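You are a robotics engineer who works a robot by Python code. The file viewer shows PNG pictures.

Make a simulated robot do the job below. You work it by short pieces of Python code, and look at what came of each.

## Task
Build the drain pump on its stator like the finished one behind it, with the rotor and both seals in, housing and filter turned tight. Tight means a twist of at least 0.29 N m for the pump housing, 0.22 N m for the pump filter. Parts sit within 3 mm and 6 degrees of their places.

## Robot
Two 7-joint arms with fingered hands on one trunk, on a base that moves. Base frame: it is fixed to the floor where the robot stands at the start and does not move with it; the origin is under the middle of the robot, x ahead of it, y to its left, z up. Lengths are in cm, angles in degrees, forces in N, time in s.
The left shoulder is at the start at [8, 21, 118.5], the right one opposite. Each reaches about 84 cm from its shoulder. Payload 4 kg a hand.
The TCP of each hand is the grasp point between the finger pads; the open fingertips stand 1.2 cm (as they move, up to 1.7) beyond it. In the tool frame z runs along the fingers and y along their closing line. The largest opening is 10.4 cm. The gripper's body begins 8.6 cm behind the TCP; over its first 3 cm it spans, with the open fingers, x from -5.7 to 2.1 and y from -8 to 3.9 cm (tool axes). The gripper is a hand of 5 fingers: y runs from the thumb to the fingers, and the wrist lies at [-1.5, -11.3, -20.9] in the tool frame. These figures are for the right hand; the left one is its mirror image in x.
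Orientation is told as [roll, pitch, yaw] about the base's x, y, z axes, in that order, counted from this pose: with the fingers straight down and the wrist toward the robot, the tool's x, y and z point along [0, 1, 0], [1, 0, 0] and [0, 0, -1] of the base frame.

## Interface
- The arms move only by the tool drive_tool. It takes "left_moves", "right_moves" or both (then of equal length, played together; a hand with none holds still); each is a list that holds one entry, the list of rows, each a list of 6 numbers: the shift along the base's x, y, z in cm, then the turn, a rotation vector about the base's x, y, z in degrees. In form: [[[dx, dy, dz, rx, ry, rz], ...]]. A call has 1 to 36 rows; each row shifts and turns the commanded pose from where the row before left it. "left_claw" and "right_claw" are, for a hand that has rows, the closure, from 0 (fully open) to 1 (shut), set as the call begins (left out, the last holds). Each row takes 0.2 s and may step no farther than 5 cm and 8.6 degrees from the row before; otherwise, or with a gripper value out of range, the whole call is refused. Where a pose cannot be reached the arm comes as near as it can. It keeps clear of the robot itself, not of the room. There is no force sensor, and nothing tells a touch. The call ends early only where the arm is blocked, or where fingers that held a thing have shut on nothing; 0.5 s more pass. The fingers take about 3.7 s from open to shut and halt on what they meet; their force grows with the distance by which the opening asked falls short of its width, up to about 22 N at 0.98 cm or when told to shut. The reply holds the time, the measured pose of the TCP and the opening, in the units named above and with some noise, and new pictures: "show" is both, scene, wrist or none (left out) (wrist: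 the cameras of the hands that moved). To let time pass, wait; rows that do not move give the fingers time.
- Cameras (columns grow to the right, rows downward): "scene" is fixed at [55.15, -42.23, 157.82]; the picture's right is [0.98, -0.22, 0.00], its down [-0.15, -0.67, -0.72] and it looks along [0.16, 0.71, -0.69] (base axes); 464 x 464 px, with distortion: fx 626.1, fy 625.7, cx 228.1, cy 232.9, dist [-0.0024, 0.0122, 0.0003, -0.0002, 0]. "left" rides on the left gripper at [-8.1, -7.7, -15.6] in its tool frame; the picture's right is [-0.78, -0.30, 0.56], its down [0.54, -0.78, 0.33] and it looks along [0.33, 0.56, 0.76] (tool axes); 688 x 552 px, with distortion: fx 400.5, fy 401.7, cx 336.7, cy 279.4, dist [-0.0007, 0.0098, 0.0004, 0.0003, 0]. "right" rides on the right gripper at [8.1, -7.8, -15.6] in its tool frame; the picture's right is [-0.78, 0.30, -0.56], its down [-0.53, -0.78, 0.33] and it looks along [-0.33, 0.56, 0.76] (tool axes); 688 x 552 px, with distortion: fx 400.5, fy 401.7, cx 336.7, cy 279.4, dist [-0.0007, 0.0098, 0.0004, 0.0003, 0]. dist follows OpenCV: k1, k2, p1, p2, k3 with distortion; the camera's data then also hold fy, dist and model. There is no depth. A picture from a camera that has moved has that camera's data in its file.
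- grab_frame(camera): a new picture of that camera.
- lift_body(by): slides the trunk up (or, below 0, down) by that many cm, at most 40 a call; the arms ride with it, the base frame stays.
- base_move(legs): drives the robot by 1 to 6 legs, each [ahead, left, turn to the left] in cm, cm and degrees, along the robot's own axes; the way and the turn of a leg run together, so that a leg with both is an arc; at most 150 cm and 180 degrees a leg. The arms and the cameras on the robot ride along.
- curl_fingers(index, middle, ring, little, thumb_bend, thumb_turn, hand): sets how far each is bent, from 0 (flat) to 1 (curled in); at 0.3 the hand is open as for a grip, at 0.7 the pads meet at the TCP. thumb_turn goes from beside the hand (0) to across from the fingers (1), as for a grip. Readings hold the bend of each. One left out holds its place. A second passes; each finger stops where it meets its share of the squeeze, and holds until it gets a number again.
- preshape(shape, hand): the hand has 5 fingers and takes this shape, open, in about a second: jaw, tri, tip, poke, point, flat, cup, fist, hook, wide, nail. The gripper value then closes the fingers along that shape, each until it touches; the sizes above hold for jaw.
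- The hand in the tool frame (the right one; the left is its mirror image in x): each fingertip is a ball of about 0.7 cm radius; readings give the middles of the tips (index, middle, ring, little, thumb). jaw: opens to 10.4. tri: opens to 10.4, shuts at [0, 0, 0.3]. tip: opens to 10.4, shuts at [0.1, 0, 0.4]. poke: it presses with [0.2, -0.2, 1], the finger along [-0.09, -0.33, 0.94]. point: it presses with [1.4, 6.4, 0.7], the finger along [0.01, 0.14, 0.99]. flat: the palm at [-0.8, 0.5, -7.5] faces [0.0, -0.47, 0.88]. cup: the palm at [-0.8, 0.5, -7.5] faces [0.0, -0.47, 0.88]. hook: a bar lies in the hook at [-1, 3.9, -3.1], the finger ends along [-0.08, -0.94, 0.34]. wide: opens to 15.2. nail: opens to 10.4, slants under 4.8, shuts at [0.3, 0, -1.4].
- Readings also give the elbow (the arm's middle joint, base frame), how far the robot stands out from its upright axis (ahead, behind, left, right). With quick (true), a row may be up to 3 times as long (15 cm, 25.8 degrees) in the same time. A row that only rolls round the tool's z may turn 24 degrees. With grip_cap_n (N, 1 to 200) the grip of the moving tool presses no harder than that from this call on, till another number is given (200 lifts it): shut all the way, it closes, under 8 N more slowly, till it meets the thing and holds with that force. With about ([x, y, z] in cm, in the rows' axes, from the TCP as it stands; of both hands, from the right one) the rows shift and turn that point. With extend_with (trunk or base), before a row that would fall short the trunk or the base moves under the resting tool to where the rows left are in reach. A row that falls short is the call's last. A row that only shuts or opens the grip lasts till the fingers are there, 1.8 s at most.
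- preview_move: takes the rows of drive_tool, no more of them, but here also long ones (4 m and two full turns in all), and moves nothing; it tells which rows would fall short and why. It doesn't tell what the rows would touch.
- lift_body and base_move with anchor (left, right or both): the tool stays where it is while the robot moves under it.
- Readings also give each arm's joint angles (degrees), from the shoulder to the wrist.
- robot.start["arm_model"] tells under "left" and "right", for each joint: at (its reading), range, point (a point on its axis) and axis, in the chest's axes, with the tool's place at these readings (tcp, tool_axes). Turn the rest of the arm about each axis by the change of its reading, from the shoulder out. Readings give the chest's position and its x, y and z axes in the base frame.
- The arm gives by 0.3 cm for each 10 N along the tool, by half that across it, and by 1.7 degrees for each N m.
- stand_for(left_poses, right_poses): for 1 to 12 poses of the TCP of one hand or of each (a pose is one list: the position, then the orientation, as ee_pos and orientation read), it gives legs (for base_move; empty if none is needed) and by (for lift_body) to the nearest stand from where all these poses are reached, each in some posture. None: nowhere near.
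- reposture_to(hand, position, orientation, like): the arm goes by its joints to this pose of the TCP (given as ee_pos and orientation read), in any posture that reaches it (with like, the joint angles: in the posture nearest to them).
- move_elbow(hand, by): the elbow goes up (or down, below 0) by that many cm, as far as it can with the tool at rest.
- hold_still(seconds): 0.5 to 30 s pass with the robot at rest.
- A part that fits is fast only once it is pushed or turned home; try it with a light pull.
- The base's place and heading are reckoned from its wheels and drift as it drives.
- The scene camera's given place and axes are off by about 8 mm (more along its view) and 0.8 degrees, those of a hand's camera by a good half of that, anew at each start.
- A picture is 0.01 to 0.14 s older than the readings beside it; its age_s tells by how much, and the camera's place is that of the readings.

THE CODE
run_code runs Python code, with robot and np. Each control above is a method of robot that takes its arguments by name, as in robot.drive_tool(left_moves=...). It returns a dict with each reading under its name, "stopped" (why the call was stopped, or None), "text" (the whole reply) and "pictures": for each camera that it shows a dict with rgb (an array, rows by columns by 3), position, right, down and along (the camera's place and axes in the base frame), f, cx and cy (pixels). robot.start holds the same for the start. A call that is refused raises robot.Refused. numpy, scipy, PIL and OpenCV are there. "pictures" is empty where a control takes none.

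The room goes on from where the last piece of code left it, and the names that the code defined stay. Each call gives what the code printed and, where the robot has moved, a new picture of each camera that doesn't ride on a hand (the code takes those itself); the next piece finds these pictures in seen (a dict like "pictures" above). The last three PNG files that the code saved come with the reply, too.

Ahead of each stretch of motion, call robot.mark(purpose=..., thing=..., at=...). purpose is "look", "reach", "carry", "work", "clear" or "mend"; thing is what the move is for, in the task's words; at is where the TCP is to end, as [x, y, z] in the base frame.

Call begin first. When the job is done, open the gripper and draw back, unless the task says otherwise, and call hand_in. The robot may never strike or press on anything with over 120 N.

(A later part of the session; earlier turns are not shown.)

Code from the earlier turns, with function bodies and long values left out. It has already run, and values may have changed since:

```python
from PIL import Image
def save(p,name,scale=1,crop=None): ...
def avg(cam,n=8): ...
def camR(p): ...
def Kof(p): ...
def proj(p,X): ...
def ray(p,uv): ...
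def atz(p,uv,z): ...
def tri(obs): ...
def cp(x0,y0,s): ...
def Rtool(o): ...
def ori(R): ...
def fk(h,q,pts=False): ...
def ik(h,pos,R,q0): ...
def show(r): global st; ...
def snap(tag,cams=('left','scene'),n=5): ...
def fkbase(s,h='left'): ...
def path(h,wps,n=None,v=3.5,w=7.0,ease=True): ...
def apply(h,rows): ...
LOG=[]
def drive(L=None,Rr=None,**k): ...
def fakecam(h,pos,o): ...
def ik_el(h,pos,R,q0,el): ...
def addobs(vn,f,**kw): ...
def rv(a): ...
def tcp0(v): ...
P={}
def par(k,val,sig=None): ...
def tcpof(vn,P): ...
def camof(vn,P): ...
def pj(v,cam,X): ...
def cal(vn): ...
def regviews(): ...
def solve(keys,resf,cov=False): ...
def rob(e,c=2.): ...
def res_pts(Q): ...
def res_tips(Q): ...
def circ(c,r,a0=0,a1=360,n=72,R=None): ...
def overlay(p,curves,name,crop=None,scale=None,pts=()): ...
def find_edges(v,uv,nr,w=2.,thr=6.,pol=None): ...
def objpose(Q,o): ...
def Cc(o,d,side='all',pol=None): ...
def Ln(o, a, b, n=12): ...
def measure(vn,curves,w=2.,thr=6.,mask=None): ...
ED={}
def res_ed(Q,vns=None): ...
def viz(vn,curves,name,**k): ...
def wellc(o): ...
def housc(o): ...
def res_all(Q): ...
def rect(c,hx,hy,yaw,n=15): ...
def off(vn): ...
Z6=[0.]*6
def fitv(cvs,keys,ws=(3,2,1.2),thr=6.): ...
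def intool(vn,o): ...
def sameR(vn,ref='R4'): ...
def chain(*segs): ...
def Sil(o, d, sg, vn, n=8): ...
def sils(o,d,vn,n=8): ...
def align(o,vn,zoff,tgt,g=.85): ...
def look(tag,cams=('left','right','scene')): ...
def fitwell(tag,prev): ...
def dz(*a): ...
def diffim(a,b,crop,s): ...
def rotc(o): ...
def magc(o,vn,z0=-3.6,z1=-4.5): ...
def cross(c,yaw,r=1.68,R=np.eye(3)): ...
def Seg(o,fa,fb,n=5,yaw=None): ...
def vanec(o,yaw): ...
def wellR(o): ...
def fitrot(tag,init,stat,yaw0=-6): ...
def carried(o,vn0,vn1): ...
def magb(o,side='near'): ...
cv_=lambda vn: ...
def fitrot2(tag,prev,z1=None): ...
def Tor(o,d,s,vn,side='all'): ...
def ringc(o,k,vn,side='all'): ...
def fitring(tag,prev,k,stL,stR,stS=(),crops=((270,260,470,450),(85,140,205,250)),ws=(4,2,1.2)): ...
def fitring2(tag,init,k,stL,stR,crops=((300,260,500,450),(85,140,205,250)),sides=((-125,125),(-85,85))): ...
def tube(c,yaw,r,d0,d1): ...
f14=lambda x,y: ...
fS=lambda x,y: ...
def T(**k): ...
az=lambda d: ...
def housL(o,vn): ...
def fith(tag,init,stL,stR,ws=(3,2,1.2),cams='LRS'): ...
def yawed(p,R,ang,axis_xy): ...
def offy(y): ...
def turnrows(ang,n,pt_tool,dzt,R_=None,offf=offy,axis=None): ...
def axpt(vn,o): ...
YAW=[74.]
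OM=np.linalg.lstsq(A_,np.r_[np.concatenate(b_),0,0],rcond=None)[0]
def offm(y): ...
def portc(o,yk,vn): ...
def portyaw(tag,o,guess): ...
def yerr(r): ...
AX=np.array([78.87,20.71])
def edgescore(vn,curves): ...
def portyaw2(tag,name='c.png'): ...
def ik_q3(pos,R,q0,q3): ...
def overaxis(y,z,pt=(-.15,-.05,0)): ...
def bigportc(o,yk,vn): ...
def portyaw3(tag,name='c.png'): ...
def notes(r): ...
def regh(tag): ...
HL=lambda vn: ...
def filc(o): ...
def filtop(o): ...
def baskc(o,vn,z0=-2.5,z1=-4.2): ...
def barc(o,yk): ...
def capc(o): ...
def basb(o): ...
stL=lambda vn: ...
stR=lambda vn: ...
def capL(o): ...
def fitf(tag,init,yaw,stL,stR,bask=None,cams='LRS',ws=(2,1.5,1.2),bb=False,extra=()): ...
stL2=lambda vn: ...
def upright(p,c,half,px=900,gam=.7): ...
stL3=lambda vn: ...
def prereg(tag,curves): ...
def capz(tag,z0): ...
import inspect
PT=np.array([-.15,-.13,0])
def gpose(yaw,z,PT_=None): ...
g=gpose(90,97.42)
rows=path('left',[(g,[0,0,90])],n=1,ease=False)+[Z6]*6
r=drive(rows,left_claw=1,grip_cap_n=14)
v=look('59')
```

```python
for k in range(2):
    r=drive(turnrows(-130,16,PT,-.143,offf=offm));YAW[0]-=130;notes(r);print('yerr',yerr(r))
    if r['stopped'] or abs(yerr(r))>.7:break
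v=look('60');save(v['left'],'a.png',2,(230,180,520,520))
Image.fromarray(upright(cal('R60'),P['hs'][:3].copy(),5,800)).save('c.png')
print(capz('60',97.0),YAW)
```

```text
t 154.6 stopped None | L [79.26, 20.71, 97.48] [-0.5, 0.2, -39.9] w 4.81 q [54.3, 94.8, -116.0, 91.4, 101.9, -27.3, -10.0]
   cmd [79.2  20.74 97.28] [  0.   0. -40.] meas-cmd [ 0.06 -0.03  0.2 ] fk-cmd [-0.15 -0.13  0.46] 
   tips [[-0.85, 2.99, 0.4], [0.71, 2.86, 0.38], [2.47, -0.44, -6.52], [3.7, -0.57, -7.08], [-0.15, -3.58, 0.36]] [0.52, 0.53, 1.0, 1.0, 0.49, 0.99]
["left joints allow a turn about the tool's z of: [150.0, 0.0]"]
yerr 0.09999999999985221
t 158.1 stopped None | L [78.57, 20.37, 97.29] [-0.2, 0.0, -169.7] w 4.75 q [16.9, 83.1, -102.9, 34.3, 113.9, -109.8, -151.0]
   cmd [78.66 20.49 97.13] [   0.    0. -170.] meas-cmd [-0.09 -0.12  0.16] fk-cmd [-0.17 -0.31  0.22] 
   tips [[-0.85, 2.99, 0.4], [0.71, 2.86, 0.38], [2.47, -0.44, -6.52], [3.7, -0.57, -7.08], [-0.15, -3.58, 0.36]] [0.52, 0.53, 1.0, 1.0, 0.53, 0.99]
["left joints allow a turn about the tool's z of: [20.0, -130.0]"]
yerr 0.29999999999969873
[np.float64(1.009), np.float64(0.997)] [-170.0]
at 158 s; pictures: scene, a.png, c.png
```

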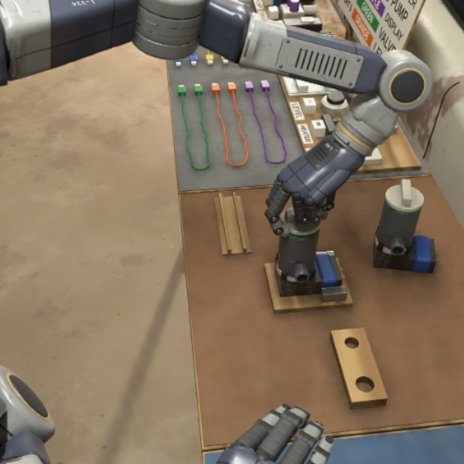

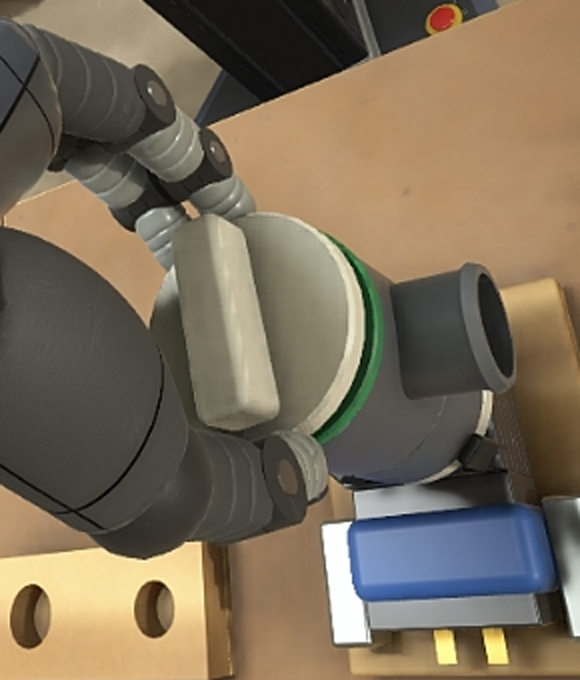

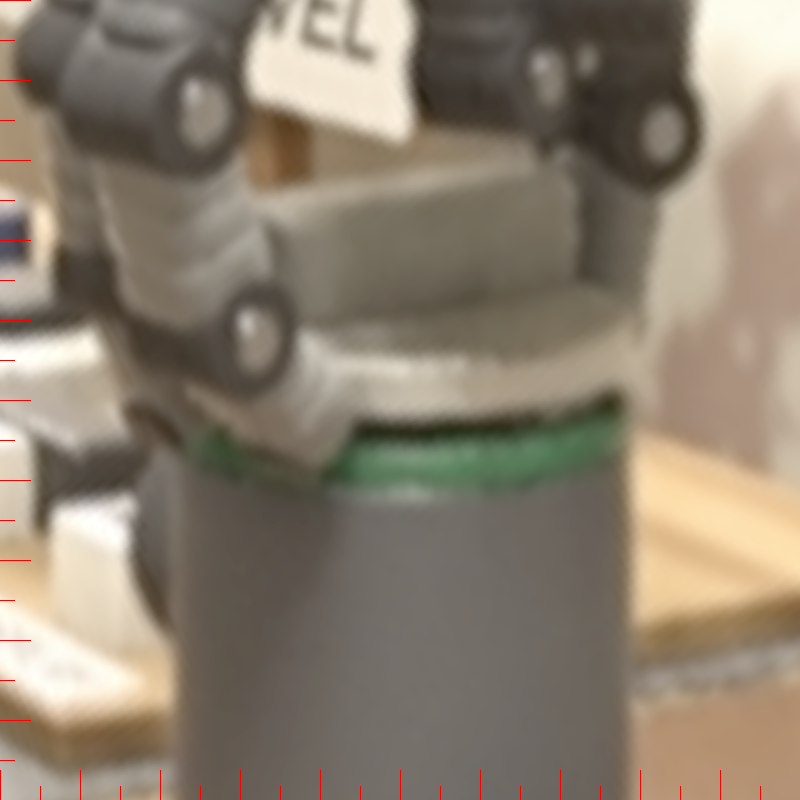

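```python
def rewind(to_yaw,z):
    y0=YAW[0];tot=to_yaw-y0
    k=int(np.ceil((tot-12)/17));st_=(tot-12)/k
    rows=[Z6]+chain(([(np.r_[AX+[0,.05],z+.1],[0,0,y0+6])],dict(n=1,ease=False)))+[[0,0,0,0,0,st_]]*k
    g=gpose(to_yaw,z)
    rows+=[np.r_[g-np.r_[AX+[0,.05],z+.1],0,0,6].tolist()]
    return rows
robot.mark(purpose='reach',thing='pump filter',at=[float(x) for x in gpose(90,97.17)])
rows=rewind(90,97.17);print(len(rows))
r=drive(rows,left_claw=.27);notes(r);YAW[0]=90.
v=look('61');save(v['left'],'a.png',2,(230,180,520,520))
Image.fromarray(upright(cal('R61'),P['hs'][:3].copy(),5,800)).save('c.png')
print(capz('61',97.0),YAW)
```

```text
18
t 163.5 stopped None | L [78.71, 20.89, 97.25] [-0.5, -0.1, 90.2] w 7.59 q [23.7, 77.2, -94.9, 75.8, 55.6, -111.6, 140.9]
   cmd [78.66 21.   97.17] [ 0.  0. 90.] meas-cmd [ 0.05 -0.11  0.08] fk-cmd [-0.18 -0.33  0.27] 
   tips [[-0.85, 4.49, 0.4], [0.76, 4.48, 0.39], [2.47, -0.69, -5.52], [3.78, -0.79, -6.16], [0.0, -4.57, 0.33]] [0.41, 0.41, 0.95, 0.96, 0.41, 0.99]
["left joints allow a turn about the tool's z of: [120.0, -40.0]"]
[np.float64(1.01), np.float64(1.003)] [90.0]
at 163 s; pictures: scene, a.png, c.png
```

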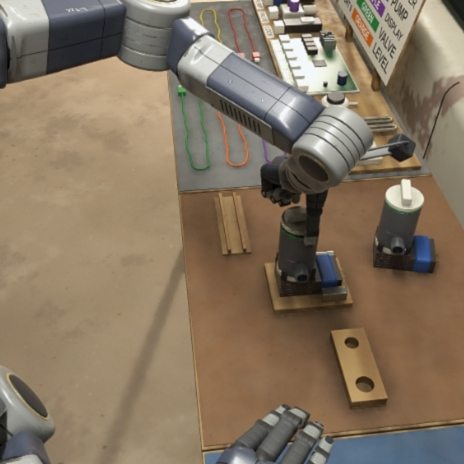

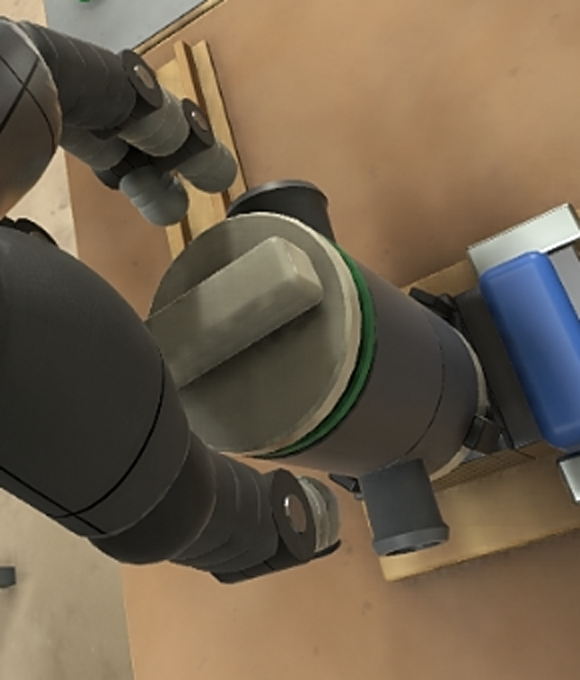

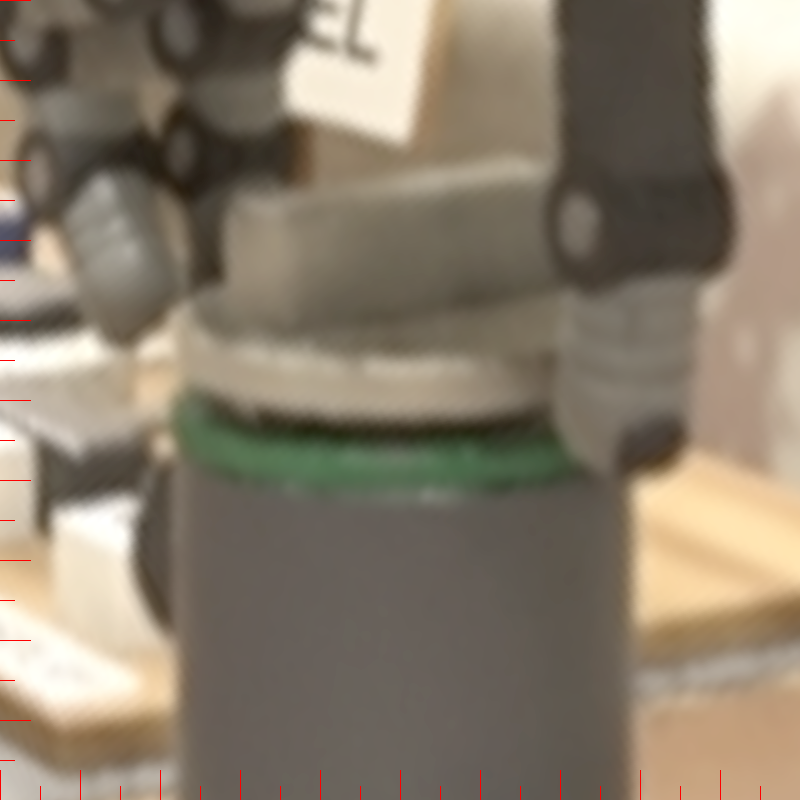

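```python
robot.mark(purpose='work',thing='pump filter',at=[float(x) for x in gpose(-170,96.88)])
r=drive([Z6],left_claw=1,grip_cap_n=14);print(yerr(r))
if r['left_gripper_width']<5.6 and r['left_gripper_width']>4.3:
    for ang,n in((130,16),(65,8)):
        r=drive(turnrows(-ang,n,PT,-.0011*ang,offf=offm));YAW[0]-=ang;notes(r);print('yerr',yerr(r))
        if r['stopped'] or abs(yerr(r))>.6:break
v=look('62');save(v['left'],'a.png',2,(230,180,520,520))
Image.fromarray(upright(cal('R62'),P['hs'][:3].copy(),5,800)).save('c.png')
print(capz('62',96.8),YAW)
```

```text
t 165.6 stopped None | L [78.73, 20.87, 97.2] [-0.4, 0.1, 90.0] w 4.91 q [23.7, 77.2, -94.9, 75.8, 55.5, -111.5, 140.7]
   cmd [78.66 21.   97.17] [ 0.  0. 90.] meas-cmd [ 0.07 -0.13  0.03] fk-cmd [-0.12 -0.35  0.26] 
   tips [[-0.9, 3.03, 0.46], [0.94, 3.04, 0.41], [2.55, -0.73, -6.07], [3.6, -0.67, -6.53], [0.02, -3.5, 0.3]] [0.52, 0.52, 0.99, 0.99, 0.5, 1.0]
-2.5579538487363607e-13
t 169.3 stopped None | L [79.02, 20.67, 97.16] [-0.4, 0.1, -40.1] w 4.8 q [54.5, 93.6, -115.6, 91.4, 99.6, -27.8, -9.1]
   cmd [79.2  20.74 97.03] [  0.   0. -40.] meas-cmd [-0.18 -0.07  0.13] fk-cmd [-0.37 -0.18  0.23] 
   tips [[-0.94, 3.02, 0.37], [0.88, 2.87, 0.41], [2.55, -0.35, -6.64], [3.74, -0.57, -7.03], [0.07, -3.59, 0.28]] [0.52, 0.53, 1.0, 1.0, 0.5, 1.0]
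["left joints allow a turn about the tool's z of: [150.0, 0.0]"]
yerr -0.10000000000053433
t 171.3 stopped None | L [79.05, 20.35, 96.99] [-0.4, -0.2, -105.1] w 4.8 q [40.7, 80.1, -96.3, 57.3, 122.6, -80.2, -94.2]
   cmd [79.01 20.45 96.96] [   0.    0. -105.] meas-cmd [ 0.04 -0.1   0.03] fk-cmd [-0.2  -0.23  0.25] 
   tips [[-0.94, 3.02, 0.37], [0.88, 2.87, 0.41], [2.55, -0.35, -6.64], [3.74, -0.57, -7.03], [0.07, -3.59, 0.28]] [0.52, 0.53, 1.0, 1.0, 0.5, 1.0]
["left joints allow a turn about the tool's z of: [90.0, -60.0]"]
yerr -0.10000000000053433
[np.float64(0.622), np.float64(1.029)] [-105.0]
at 171 s; pictures: scene, a.png, c.png
```

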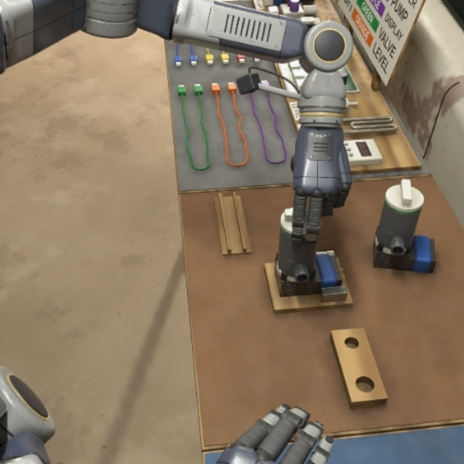

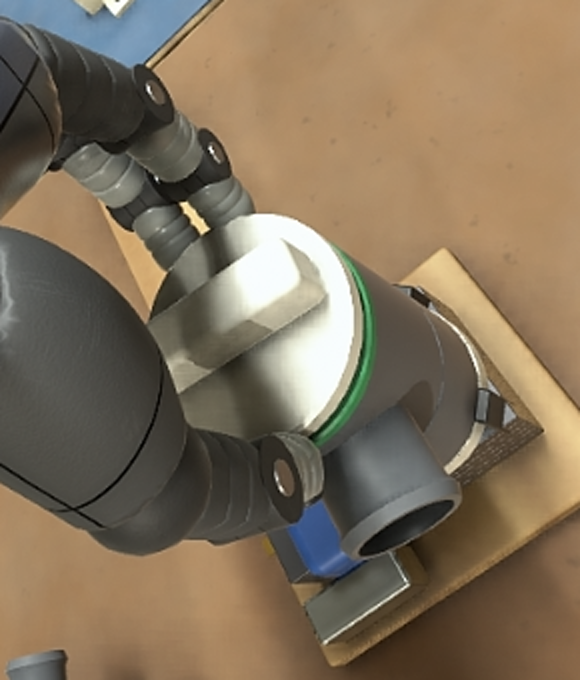

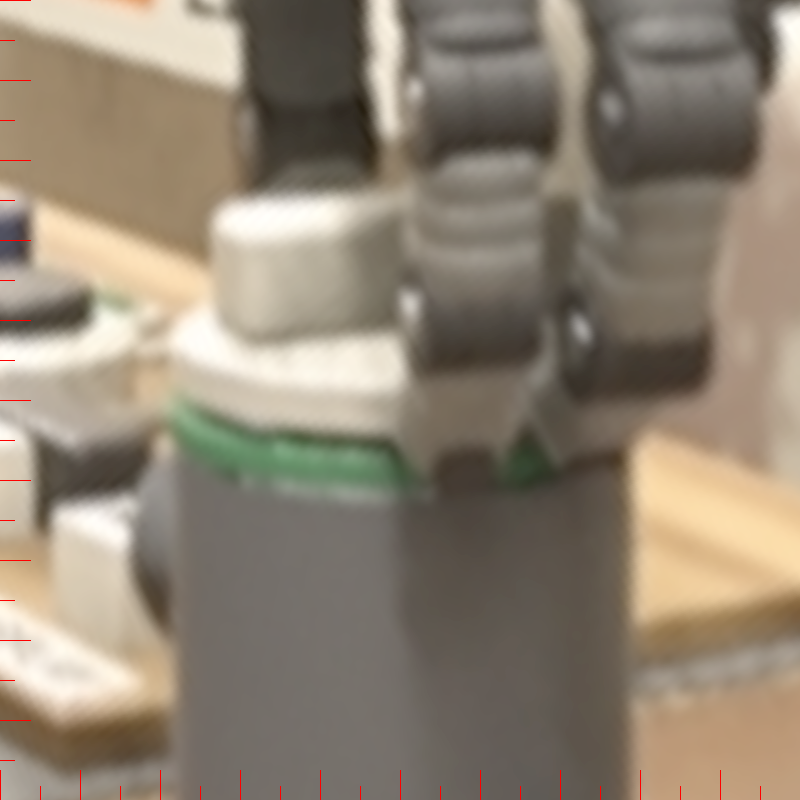

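```python
for ang,n in((33,4),(32,4)):
    r=drive(turnrows(-ang,n,PT,-.0011*ang,offf=offm));YAW[0]-=ang;notes(r);print('yerr',yerr(r))
    if r['stopped'] or abs(yerr(r))>.6:break
v=look('63');save(v['left'],'a.png',2,(230,180,520,520))
Image.fromarray(upright(cal('R63'),P['hs'][:3].copy(),5,800)).save('c.png')
print(capz('63',96.7),YAW)
```

```text
t 172.5 stopped None | L [78.81, 20.33, 96.95] [-0.2, -0.2, -138.0] w 4.8 q [26.9, 81.1, -97.1, 41.1, 120.0, -99.7, -123.6]
   cmd [78.82 20.42 96.92] [   0.    0. -138.] meas-cmd [-0.01 -0.09  0.03] fk-cmd [-0.2  -0.32  0.24] 
   tips [[-0.94, 3.02, 0.37], [0.88, 2.87, 0.41], [2.55, -0.35, -6.64], [3.74, -0.57, -7.03], [0.07, -3.59, 0.28]] [0.52, 0.53, 1.0, 1.0, 0.5, 1.0]
["left joints allow a turn about the tool's z of: [60.0, -90.0]"]
yerr -7.389644451905042e-13
t 173.6 stopped None | L [78.63, 20.44, 96.88] [-0.2, -0.1, -169.8] w 4.84 q [16.7, 82.5, -101.6, 33.6, 112.5, -110.3, -151.5]
   cmd [78.66 20.49 96.88] [   0.    0. -170.] meas-cmd [-0.03 -0.05 -0.  ] fk-cmd [-0.18 -0.28  0.14] 
   tips [[-0.94, 3.02, 0.37], [0.73, 2.97, 0.37], [2.55, -0.35, -6.64], [3.74, -0.57, -7.03], [0.07, -3.59, 0.28]] [0.52, 0.53, 1.0, 1.0, 0.52, 1.0]
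["left joints allow a turn about the tool's z of: [20.0, -130.0]"]
yerr 0.1999999999990223
[np.float64(0.754), np.float64(0.717)] [-170.0]
at 174 s; pictures: scene, a.png, c.png
```

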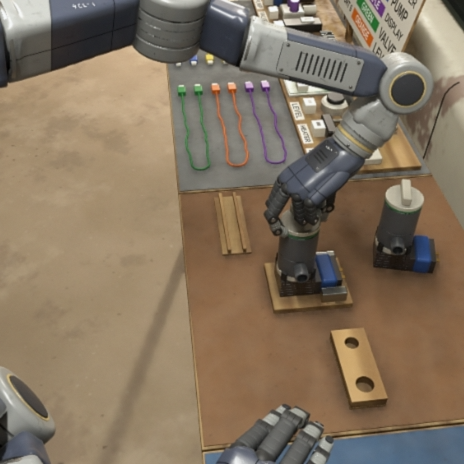

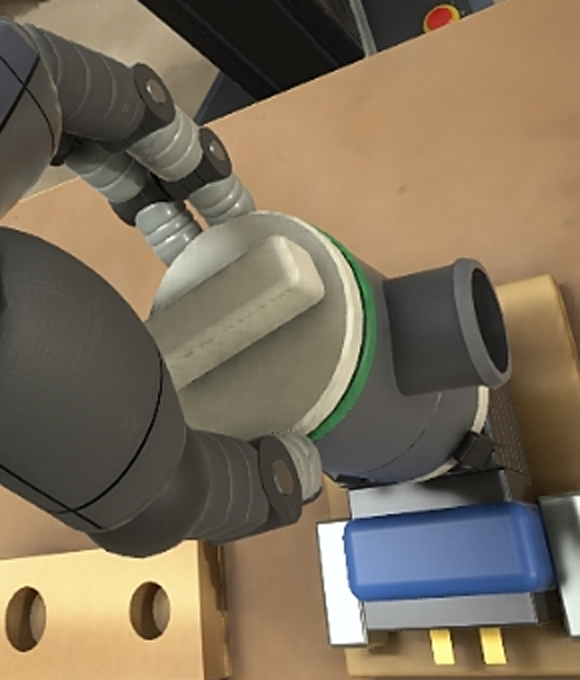

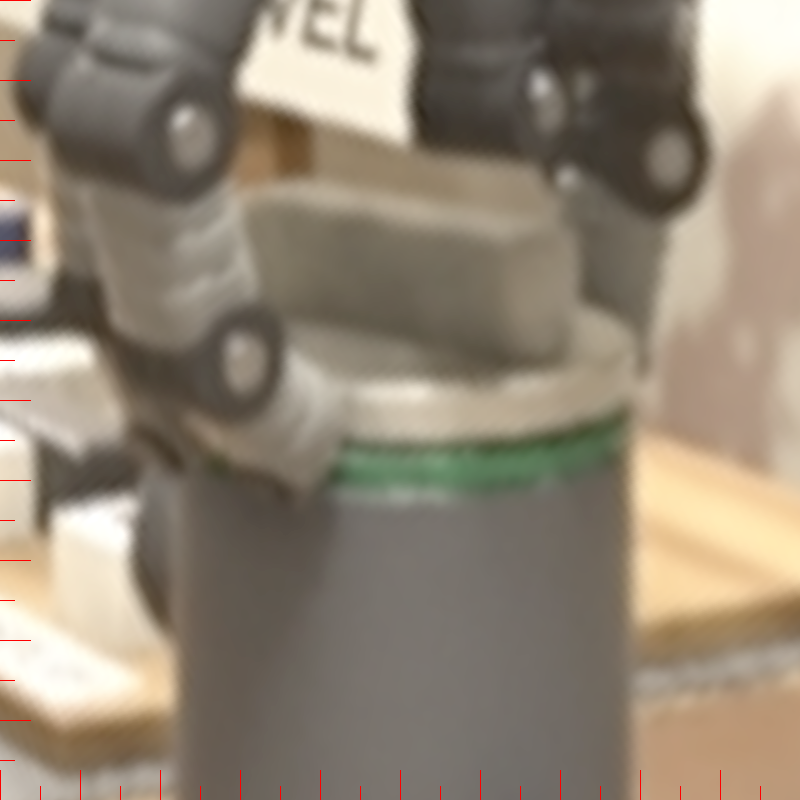

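```python
robot.mark(purpose='reach',thing='pump filter',at=[float(x) for x in gpose(95,96.93)])
rows=rewind(95,96.93);print(len(rows))
r=drive(rows,left_claw=.27);notes(r);YAW[0]=95.
v=look('64');save(v['left'],'a.png',1.6)
Image.fromarray(upright(cal('R64'),P['hs'][:3].copy(),5,800)).save('c.png')
print(capz('64',96.7),YAW)
save(v['right'],'b.png',1.6)
```

```text
18
t 179.1 stopped None | L [78.61, 20.82, 97.05] [-0.4, 0.3, 95.4] w 7.46 q [22.6, 76.6, -93.7, 72.9, 57.1, -112.9, 143.9]
   cmd [78.64 20.98 96.93] [ 0.  0. 95.] meas-cmd [-0.03 -0.16  0.12] fk-cmd [-0.21 -0.3   0.21] 
   tips [[-0.89, 4.52, 0.41], [0.66, 4.45, 0.4], [2.49, -0.67, -5.52], [3.82, -0.81, -6.18], [-0.06, -4.58, 0.33]] [0.41, 0.41, 0.95, 0.96, 0.41, 0.99]
["left joints allow a turn about the tool's z of: [120.0, -40.0]"]
[np.float64(0.737), np.float64(0.723)] [95.0]
at 179 s; pictures: scene, a.png, c.png, b.png
```

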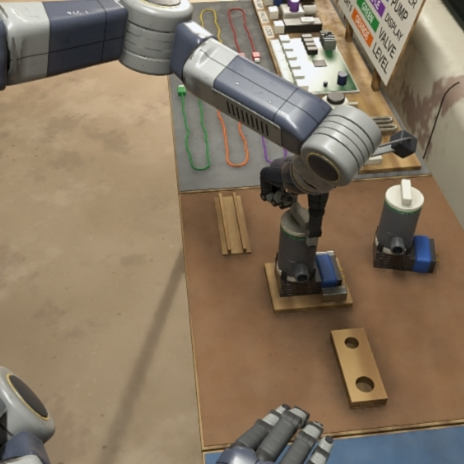

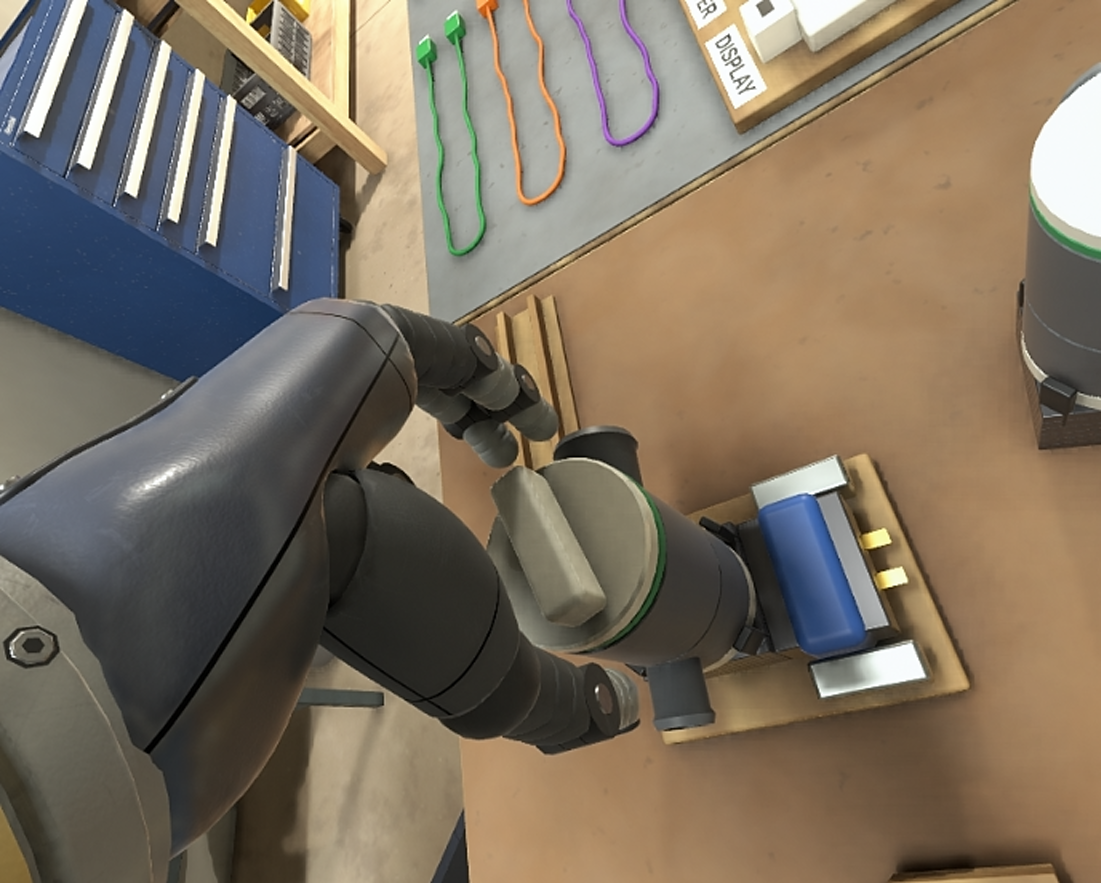

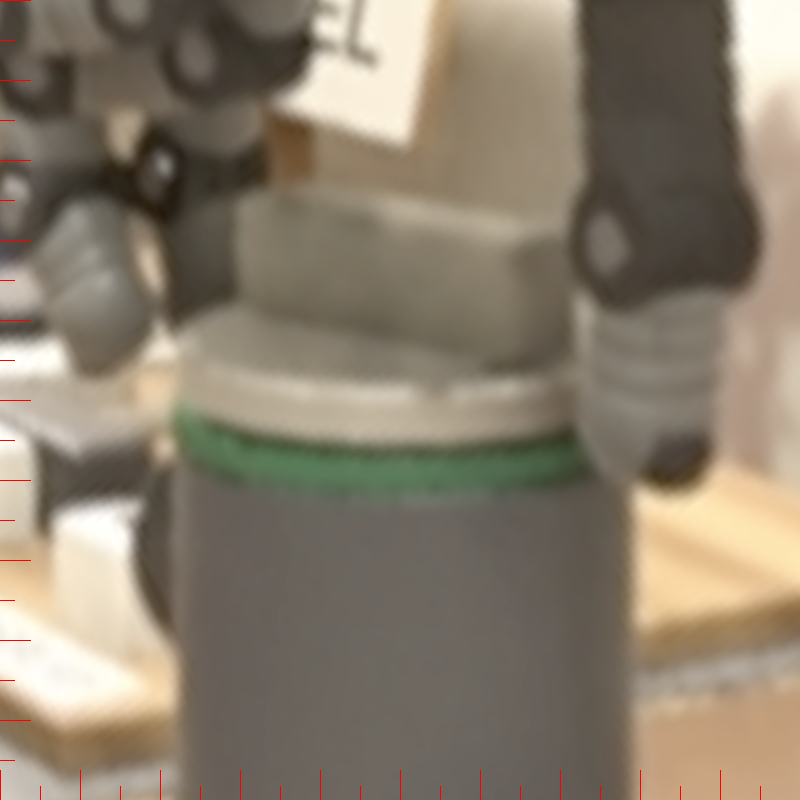

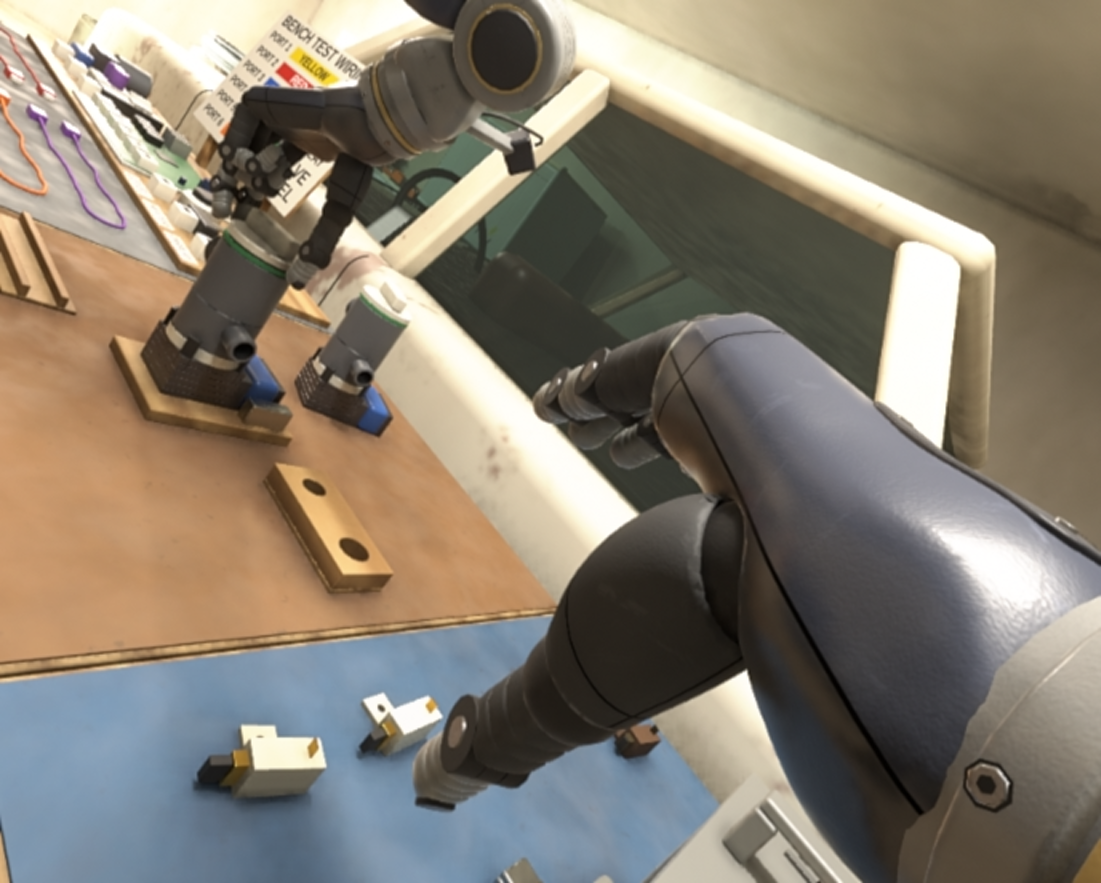

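```python
robot.mark(purpose='work',thing='pump filter',at=[float(x) for x in gpose(-100,96.72)])
r=drive([Z6],left_claw=1,grip_cap_n=13);print(yerr(r))
v65=look('65',('left',))
if 4.3<r['left_gripper_width']<5.6:
    for ang,n in((33,4),(33,4),(25,3),(25,3),(25,3)):
        r=drive(turnrows(-ang,n,PT,-.0011*ang,offf=offm));YAW[0]-=ang;print('yerr',yerr(r))
        if r['stopped'] or abs(yerr(r))>.5:break
v=look('66');save(v['left'],'a.png',2,(230,180,520,520));save(v65['left'],'b.png',2,(230,180,520,520))
Image.fromarray(upright(cal('R66'),P['hs'][:3].copy(),5,800)).save('c.png')
print(capz('66',96.6),YAW)
```

```text
t 180.9 stopped None | L [78.58, 20.8, 97.03] [-0.4, 0.2, 95.3] w 4.8 q [22.6, 76.5, -93.7, 72.9, 56.9, -113.0, 144.0]
   cmd [78.64 20.98 96.93] [ 0.  0. 95.] meas-cmd [-0.06 -0.18  0.1 ] fk-cmd [-0.22 -0.26  0.18] 
   tips [[-0.88, 3.11, 0.47], [0.93, 2.98, 0.37], [2.51, -0.73, -6.06], [3.55, -0.79, -6.56], [-0.01, -3.47, 0.28]] [0.51, 0.53, 0.99, 1.0, 0.5, 1.0]
0.2999999999998977
t 182.2 stopped None | L [78.8, 20.87, 96.9] [0.0, 0.2, 62.3] w 4.84 q [30.3, 84.2, -106.1, 88.9, 53.7, -95.0, 125.7]
   cmd [78.8  21.07 96.89] [ 0.  0. 62.] meas-cmd [-0.   -0.2   0.01] fk-cmd [-0.31 -0.19  0.33] 
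   tips [[-0.88, 3.11, 0.47], [0.88, 2.95, 0.31], [2.46, -0.41, -6.63], [3.79, -0.56, -7.03], [-0.01, -3.47, 0.28]] [0.52, 0.53, 1.0, 1.0, 0.5, 1.0]
yerr 0.3000000000000682
t 183.4 stopped None | L [78.91, 20.87, 97.01] [-0.4, 0.2, 29.3] w 4.82 q [41.0, 89.8, -111.9, 100.5, 46.4, -72.6, 103.2]
   cmd [78.99 21.05 96.86] [ 0.  0. 29.] meas-cmd [-0.08 -0.18  0.15] fk-cmd [-0.27 -0.11  0.19] 
   tips [[-0.9, 2.97, 0.38], [0.88, 2.95, 0.31], [2.46, -0.41, -6.63], [3.79, -0.56, -7.03], [0.06, -3.63, 0.29]] [0.52, 0.53, 1.0, 1.0, 0.5, 1.0]
yerr 0.2999999999999261
t 184.3 stopped None | L [79.04, 20.86, 96.81] [-0.1, 0.1, 4.3] w 4.82 q [48.7, 92.7, -115.2, 102.2, 46.2, -51.0, 80.7]
   cmd [79.11 20.97 96.83] [0. 0. 4.] meas-cmd [-0.07 -0.11 -0.02] fk-cmd [-0.2  -0.16  0.07] 
   tips [[-0.9, 2.97, 0.38], [0.88, 2.95, 0.31], [2.46, -0.41, -6.63], [3.79, -0.56, -7.03], [0.06, -3.63, 0.29]] [0.52, 0.53, 1.0, 1.0, 0.5, 1.0]
yerr 0.29999999999984084
t 185.3 stopped None | L [79.3, 20.85, 96.78] [-0.3, 0.0, -20.9] w 4.85 q [50.7, 99.2, -122.3, 97.9, 64.4, -25.3, 47.0]
   cmd [79.18 20.85 96.8 ] [  0.   0. -21.] meas-cmd [ 0.12 -0.   -0.02] fk-cmd [-0.33 -0.19  0.13] 
   tips [[-0.9, 2.97, 0.38], [0.88, 2.95, 0.31], [2.46, -0.41, -6.63], [3.79, -0.56, -7.03], [0.06, -3.63, 0.29]] [0.52, 0.54, 1.0, 1.0, 0.5, 1.0]
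yerr 0.09999999999973852
t 186.3 stopped None | L [79.17, 20.75, 96.77] [-0.3, 0.0, -45.8] w 4.88 q [55.0, 91.1, -113.2, 88.8, 106.4, -31.3, -22.7]
   cmd [79.2  20.71 96.77] [  0.   0. -46.] meas-cmd [-0.03  0.04 -0.  ] fk-cmd [-0.18 -0.22  0.12] 
   tips [[-0.9, 2.97, 0.38], [0.88, 2.95, 0.31], [2.46, -0.41, -6.63], [3.79, -0.56, -7.03], [0.06, -3.63, 0.29]] [0.52, 0.54, 1.0, 1.0, 0.5, 1.0]
yerr 0.19999999999964757
[np.float64(0.479), np.float64(1.015)] [-46.0]
at 186 s; pictures: scene, a.png, b.png, c.png
```

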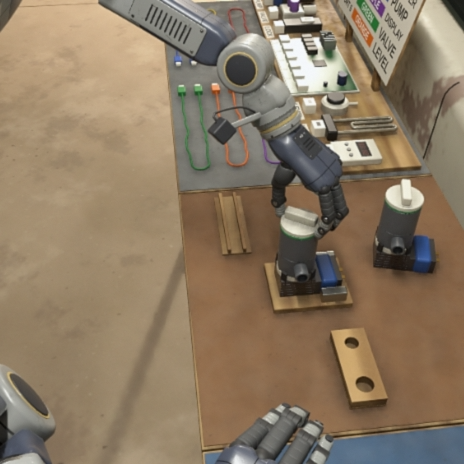

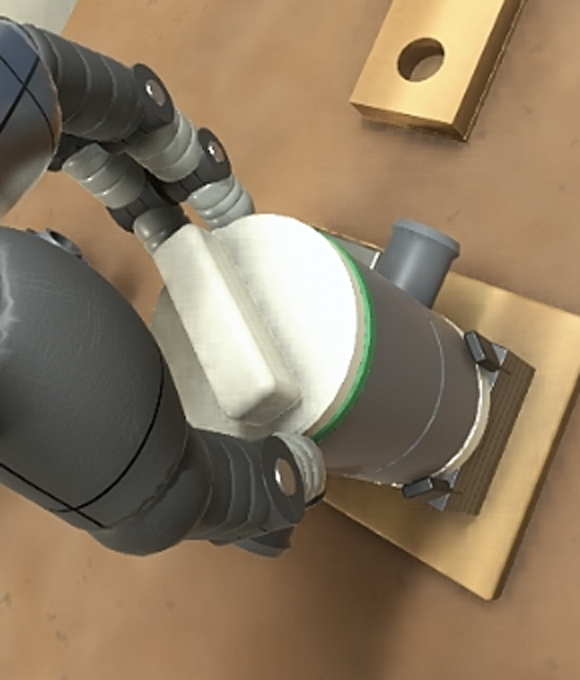

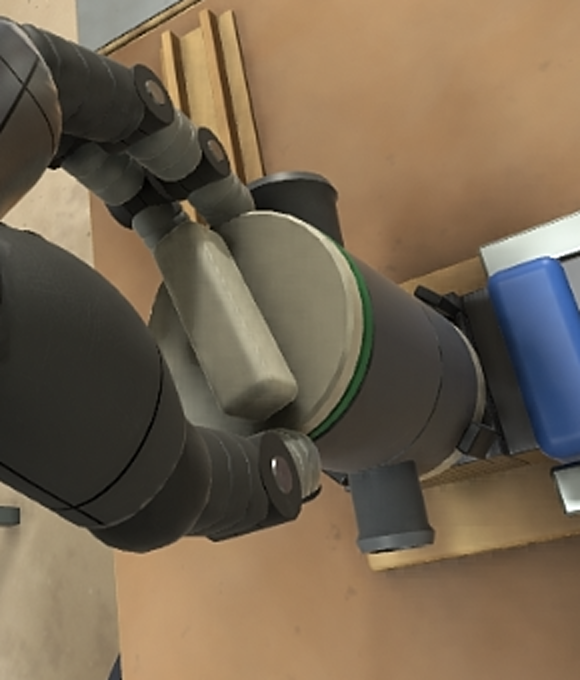

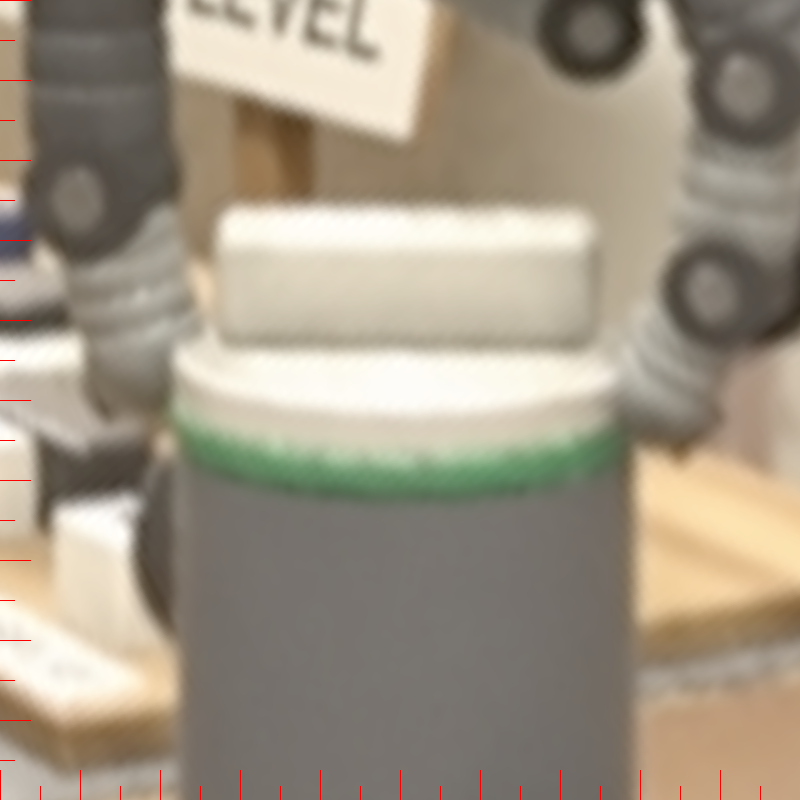

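```python
for ang,n in((25,3),(16,2),(16,2),(16,2),(16,2),(16,2)):
    r=drive(turnrows(-ang,n,PT,-.0011*ang,offf=offm));YAW[0]-=ang;print('yerr',yerr(r))
    if r['stopped'] or abs(yerr(r))>.42:break
v=look('67');save(v['left'],'a.png',2,(230,180,520,520))
Image.fromarray(upright(cal('R67'),P['hs'][:3].copy(),5,800)).save('c.png')
print(capz('67',96.5),YAW)
```

```text
t 187.2 stopped None | L [79.26, 20.45, 96.86] [-0.2, 0.2, -70.9] w 4.88 q [52.6, 82.3, -102.2, 76.2, 117.7, -53.5, -60.0]
   cmd [79.15 20.57 96.75] [  0.   0. -71.] meas-cmd [ 0.11 -0.12  0.11] fk-cmd [-0.14 -0.23  0.11] 
   tips [[-0.9, 2.97, 0.38], [0.93, 2.79, 0.38], [2.46, -0.41, -6.63], [3.79, -0.56, -7.03], [-0.07, -3.54, 0.31]] [0.52, 0.54, 1.0, 1.0, 0.5, 1.0]
yerr 0.09999999999951115
t 187.9 stopped None | L [79.14, 20.5, 96.83] [-0.4, 0.2, -86.7] w 4.88 q [47.6, 80.7, -99.0, 67.4, 121.5, -66.2, -77.3]
   cmd [79.09 20.5  96.73] [  0.   0. -87.] meas-cmd [ 0.05 -0.    0.1 ] fk-cmd [-0.31 -0.17  0.17] 
   tips [[-0.9, 2.97, 0.38], [0.93, 2.79, 0.38], [2.46, -0.41, -6.63], [3.79, -0.56, -7.03], [-0.07, -3.54, 0.31]] [0.52, 0.54, 1.0, 1.0, 0.5, 1.0]
yerr 0.2999999999994145
t 188.6 stopped None | L [79.14, 20.46, 96.82] [-0.4, -0.1, -102.4] w 4.88 q [41.6, 80.3, -97.5, 58.4, 123.4, -77.7, -92.4]
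   cmd [79.02 20.45 96.71] [   0.    0. -103.] meas-cmd [0.12 0.01 0.11] fk-cmd [-0.08 -0.1   0.18] 
   tips [[-0.68, 3.07, 0.42], [0.93, 2.79, 0.38], [2.46, -0.41, -6.63], [3.79, -0.56, -7.03], [-0.33, -3.61, 0.3]] [0.52, 0.54, 1.0, 1.0, 0.5, 0.98]
yerr 0.5999999999996248
[np.float64(0.458), np.float64(0.705)] [-103.0]
at 189 s; pictures: scene, a.png, c.png
```

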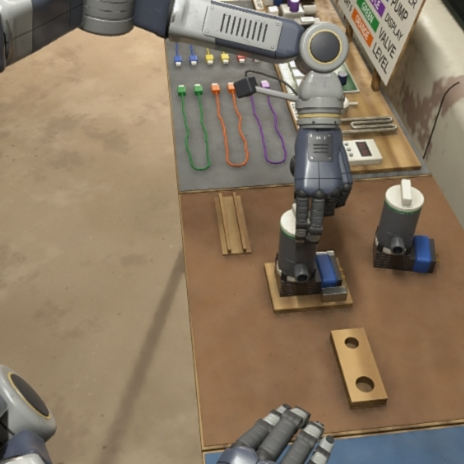

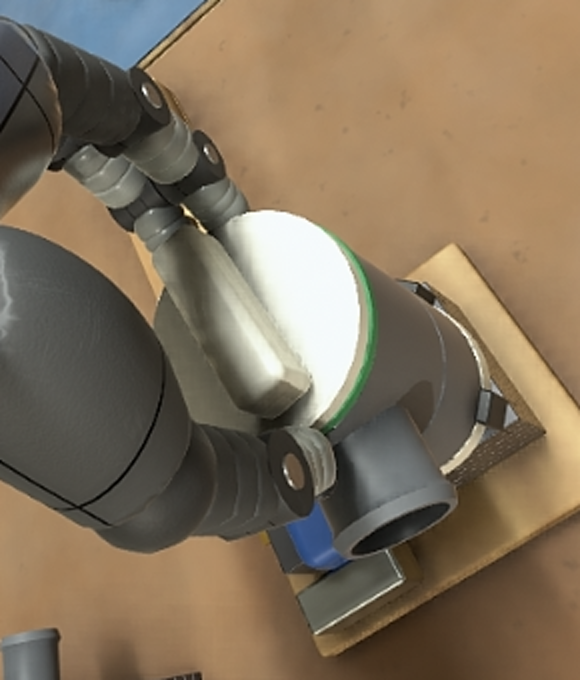

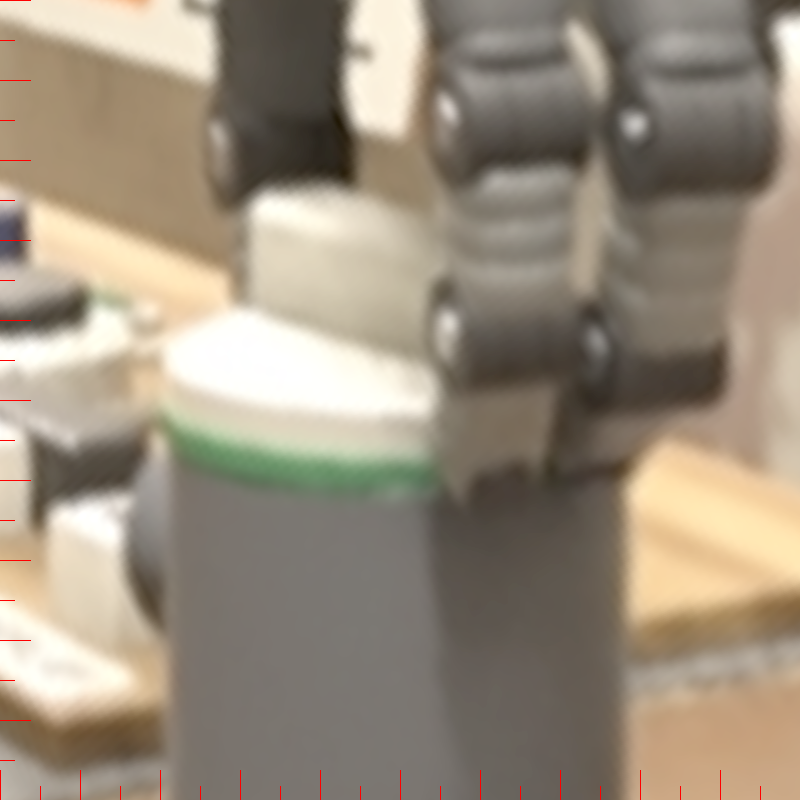

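```python
g=robot.grab_frame(camera='left');print(g.keys());print(g['text'][:600])
# history of housing tightening for comparison
for r_ in LOG:
    ye=(r_['left_orientation'][2]-ori(r_['cmd'][1])[2]+180)%360-180
    if r_['time_s']>85: print(r_['time_s'],round(ori(r_['cmd'][1])[2],1),round(ye,2),r_['left_gripper_width'],[t[0] for t in (r_['left_fingertips'][0],r_['left_fingertips'][1],r_['left_fingertips'][4])])
```

```text
dict_keys(['stopped', 'text', 'taken', 'pictures'])
taken
86.3 -176.0 -37.78 4.46 [-0.95, 0.83, 0.11]
88.0 146.2 -0.36 4.48 [-0.95, 0.83, 0.05]
93.3 -2.0 -0.1 8.38 [-0.94, 0.86, -0.03]
94.8 -2.0 0.1 8.38 [-0.94, 0.86, -0.03]
97.3 -2.0 0.1 4.56 [-0.91, 0.85, -0.09]
98.6 30.0 -0.3 4.38 [-0.78, 0.96, -0.38]
99.7 33.3 -0.2 4.56 [-0.84, 0.87, -0.01]
101.4 37.8 -0.1 4.61 [-0.84, 1.03, -0.04]
107.2 -146.2 -0.2 4.73 [-0.91, 0.88, -0.12]
108.0 -158.2 0.2 4.57 [-0.91, 0.91, -0.27]
108.9 -166.2 0.7 4.5 [-0.77, 0.92, -0.37]
109.7 -171.2 1.0 4.47 [-0.92, 0.92, -0.33]
111.9 -162.0 -0.4 8.12 [-0.82, 0.96, -0.12]
116.8 -6.0 0.3 8.12 [-0.82, 0.96, -0.12]
117.9 -6.0 0.1 7.17 [-0.9, 0.95, 0.02]
119.6 -6.0 0.1 5.1 [-0.85, 0.91, -0.01]
122.9 -6.0 -0.3 5.06 [-0.85, 0.91, -0.01]
124.2 -6.0 -0.0 5.02 [-0.85, 0.87, 0.08]
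128.2 45.0 -0.1 7.89 [-0.95, 0.87, 0.03]
129.5 45.0 -0.2 7.89 [-0.95, 0.87, 0.03]
131.4 45.0 -0.1 4.95 [-0.91, 0.92, -0.04]
134.7 30.2 0.17 4.86 [-0.86, 0.84, -0.04]
136.1 27.7 -0.08 4.88 [-0.86, 0.99, -0.1]
137.4 27.7 -0.08 4.93 [-0.86, 0.91, -0.05]
140.7 -76.3 0.22 4.87 [-0.86, 0.76, -0.06]
143.5 -172.3 0.32 4.82 [-0.89, 0.94, 0.07]
148.9 90.0 -0.1 7.81 [-0.81, 1.0, 0.05]
150.8 90.0 -0.1 5.09 [-0.87, 0.88, -0.02]
154.6 -40.0 0.1 4.81 [-0.85, 0.71, -0.15]
158.1 -170.0 0.3 4.75 [-0.85, 0.71, -0.15]
163.5 90.0 0.2 7.59 [-0.85, 0.76, 0.0]
165.6 90.0 -0.0 4.91 [-0.9, 0.94, 0.02]
169.3 -40.0 -0.1 4.8 [-0.94, 0.88, 0.07]
171.3 -105.0 -0.1 4.8 [-0.94, 0.88, 0.07]
172.5 -138.0 -0.0 4.8 [-0.94, 0.88, 0.07]
173.6 -170.0 0.2 4.84 [-0.94, 0.73, 0.07]
179.1 95.0 0.4 7.46 [-0.89, 0.66, -0.06]
180.9 95.0 0.3 4.8 [-0.88, 0.93, -0.01]
182.2 62.0 0.3 4.84 [-0.88, 0.88, -0.01]
183.4 29.0 0.3 4.82 [-0.9, 0.88, 0.06]
184.3 4.0 0.3 4.82 [-0.9, 0.88, 0.06]
185.3 -21.0 0.1 4.85 [-0.9, 0.88, 0.06]
186.3 -46.0 0.2 4.88 [-0.9, 0.88, 0.06]
187.2 -71.0 0.1 4.88 [-0.9, 0.93, -0.07]
187.9 -87.0 0.3 4.88 [-0.9, 0.93, -0.07]
188.6 -103.0 0.6 4.88 [-0.68, 0.93, -0.33]
at 189 s; pictures: none, as the robot has not moved
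```

```python
r=drive(turnrows(-7,2,PT,0,offf=offm)+[Z6]);YAW[0]-=7;print('yerr',yerr(r))
v=look('68');save(v['left'],'d.png',2,(230,180,520,520))
print([k for k in P if k.startswith('hy') or k.startswith('fy') or k.startswith('py')])
print({k:P[k] for k in P if k.startswith('hy') or k.startswith('py')})
```

```text
t 189.6 stopped None | L [79.11, 20.34, 96.6] [-0.2, -0.2, -108.9] w 4.88 q [38.8, 80.1, -96.7, 54.7, 123.1, -82.4, -98.2]
   cmd [78.98 20.44 96.71] [   0.    0. -110.] meas-cmd [ 0.13 -0.1  -0.11] fk-cmd [-0.04 -0.17  0.19] 
   tips [[-0.68, 3.07, 0.42], [0.93, 2.79, 0.38], [2.46, -0.41, -6.63], [3.79, -0.56, -7.03], [-0.42, -3.51, 0.33]] [0.51, 0.54, 1.0, 1.0, 0.52, 0.98]
yerr 1.0999999999996248
['py', 'fy', 'fy51', 'fy52', 'fy53', 'fy54', 'fy55', 'fy56']
{'py': array([-97.87])}
at 190 s; pictures: scene, d.png
```

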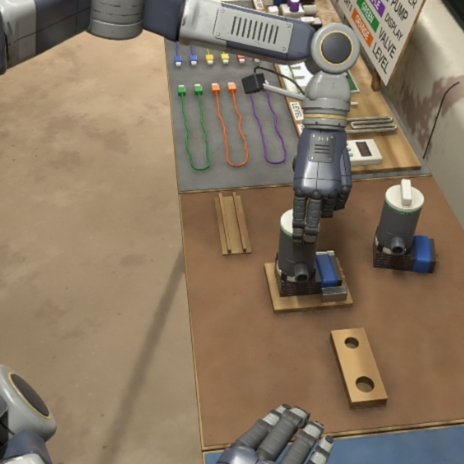

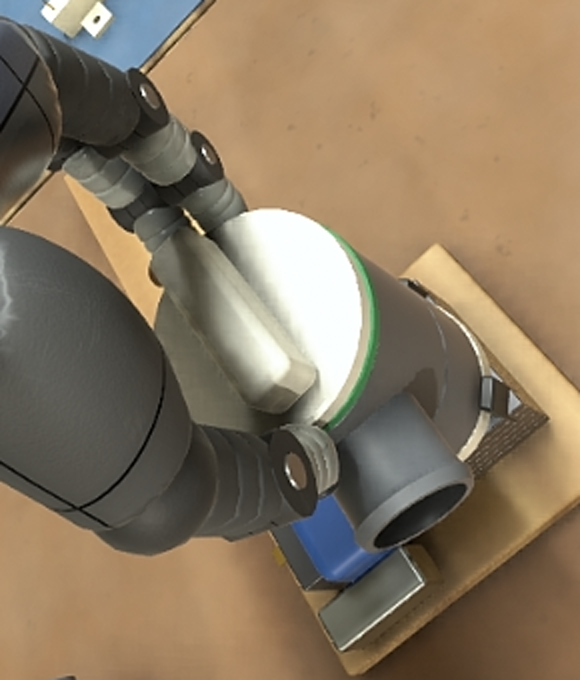

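```python
def meas_port(tag):
    par('py'+tag,[P['py'][0]])
    cv={c+tag:portc('hs','py'+tag,c+tag) for c in 'S'}
    for w in (2,1.2):
        sv={k:ED.get(k,[]) for k in cv}
        for k in cv: ED[k]=measure(k,cv[k],w,3)
        solve(['py'+tag],lambda Q:res_ed(Q,list(cv)))
        for k in cv: ED[k]=sv[k]
    return P['py'+tag]
for t in ['58','61','64','66','67','68']:
    try: print(t,meas_port(t))
    except Exception as e: print(t,'err',e)
try:
    prereg('68',stL2('L68'))
    fitf('68',[78.88,20.72,96.48,0,0],84.,stL2('L68'),stR('R68'),cams='L')
    print(P['fy68'])
except Exception as e:
    import traceback;traceback.print_exc()
```

```text
58 [-97.59]
61 [-97.59]
64 [-97.49]
66 [-97.28]
67 [-97.33]
68 [-97.61]
v_L68 [ 0.1   0.13  0.01 -0.01  0.04 -0.03] +- [0.01 0.03 0.08 0.09 0.07 0.09]
{'L68': 0.21}
pred [78.88 20.72 96.48  0.    0.  ] 84.0
f68 [78.84 20.72 96.46  0.33  2.08] +- [0.02 0.05 0.11 0.57 0.8 ]
fy68 [87.91] +- [0.47]
v_L68 [ 0.1   0.13  0.02 -0.    0.04 -0.03] +- [0.01 0.03 0.08 0.09 0.07 0.09]
{'L68': 0.27}
intool [-0.41 -0.16  0.17] off [ 0.2  -0.01 -0.08] cap rel housing [-0.04 -0.    0.48] bottom [-0.21  0.02 -4.11] bar-hand 16.838755087537606
a.png crop (280, 270, 470, 440) scale 5
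b.png crop (110, 70, 240, 200) scale 7
c.png crop (255, 155, 350, 260) scale 9
[87.91]
at 190 s; pictures: a.png, b.png, c.png
```

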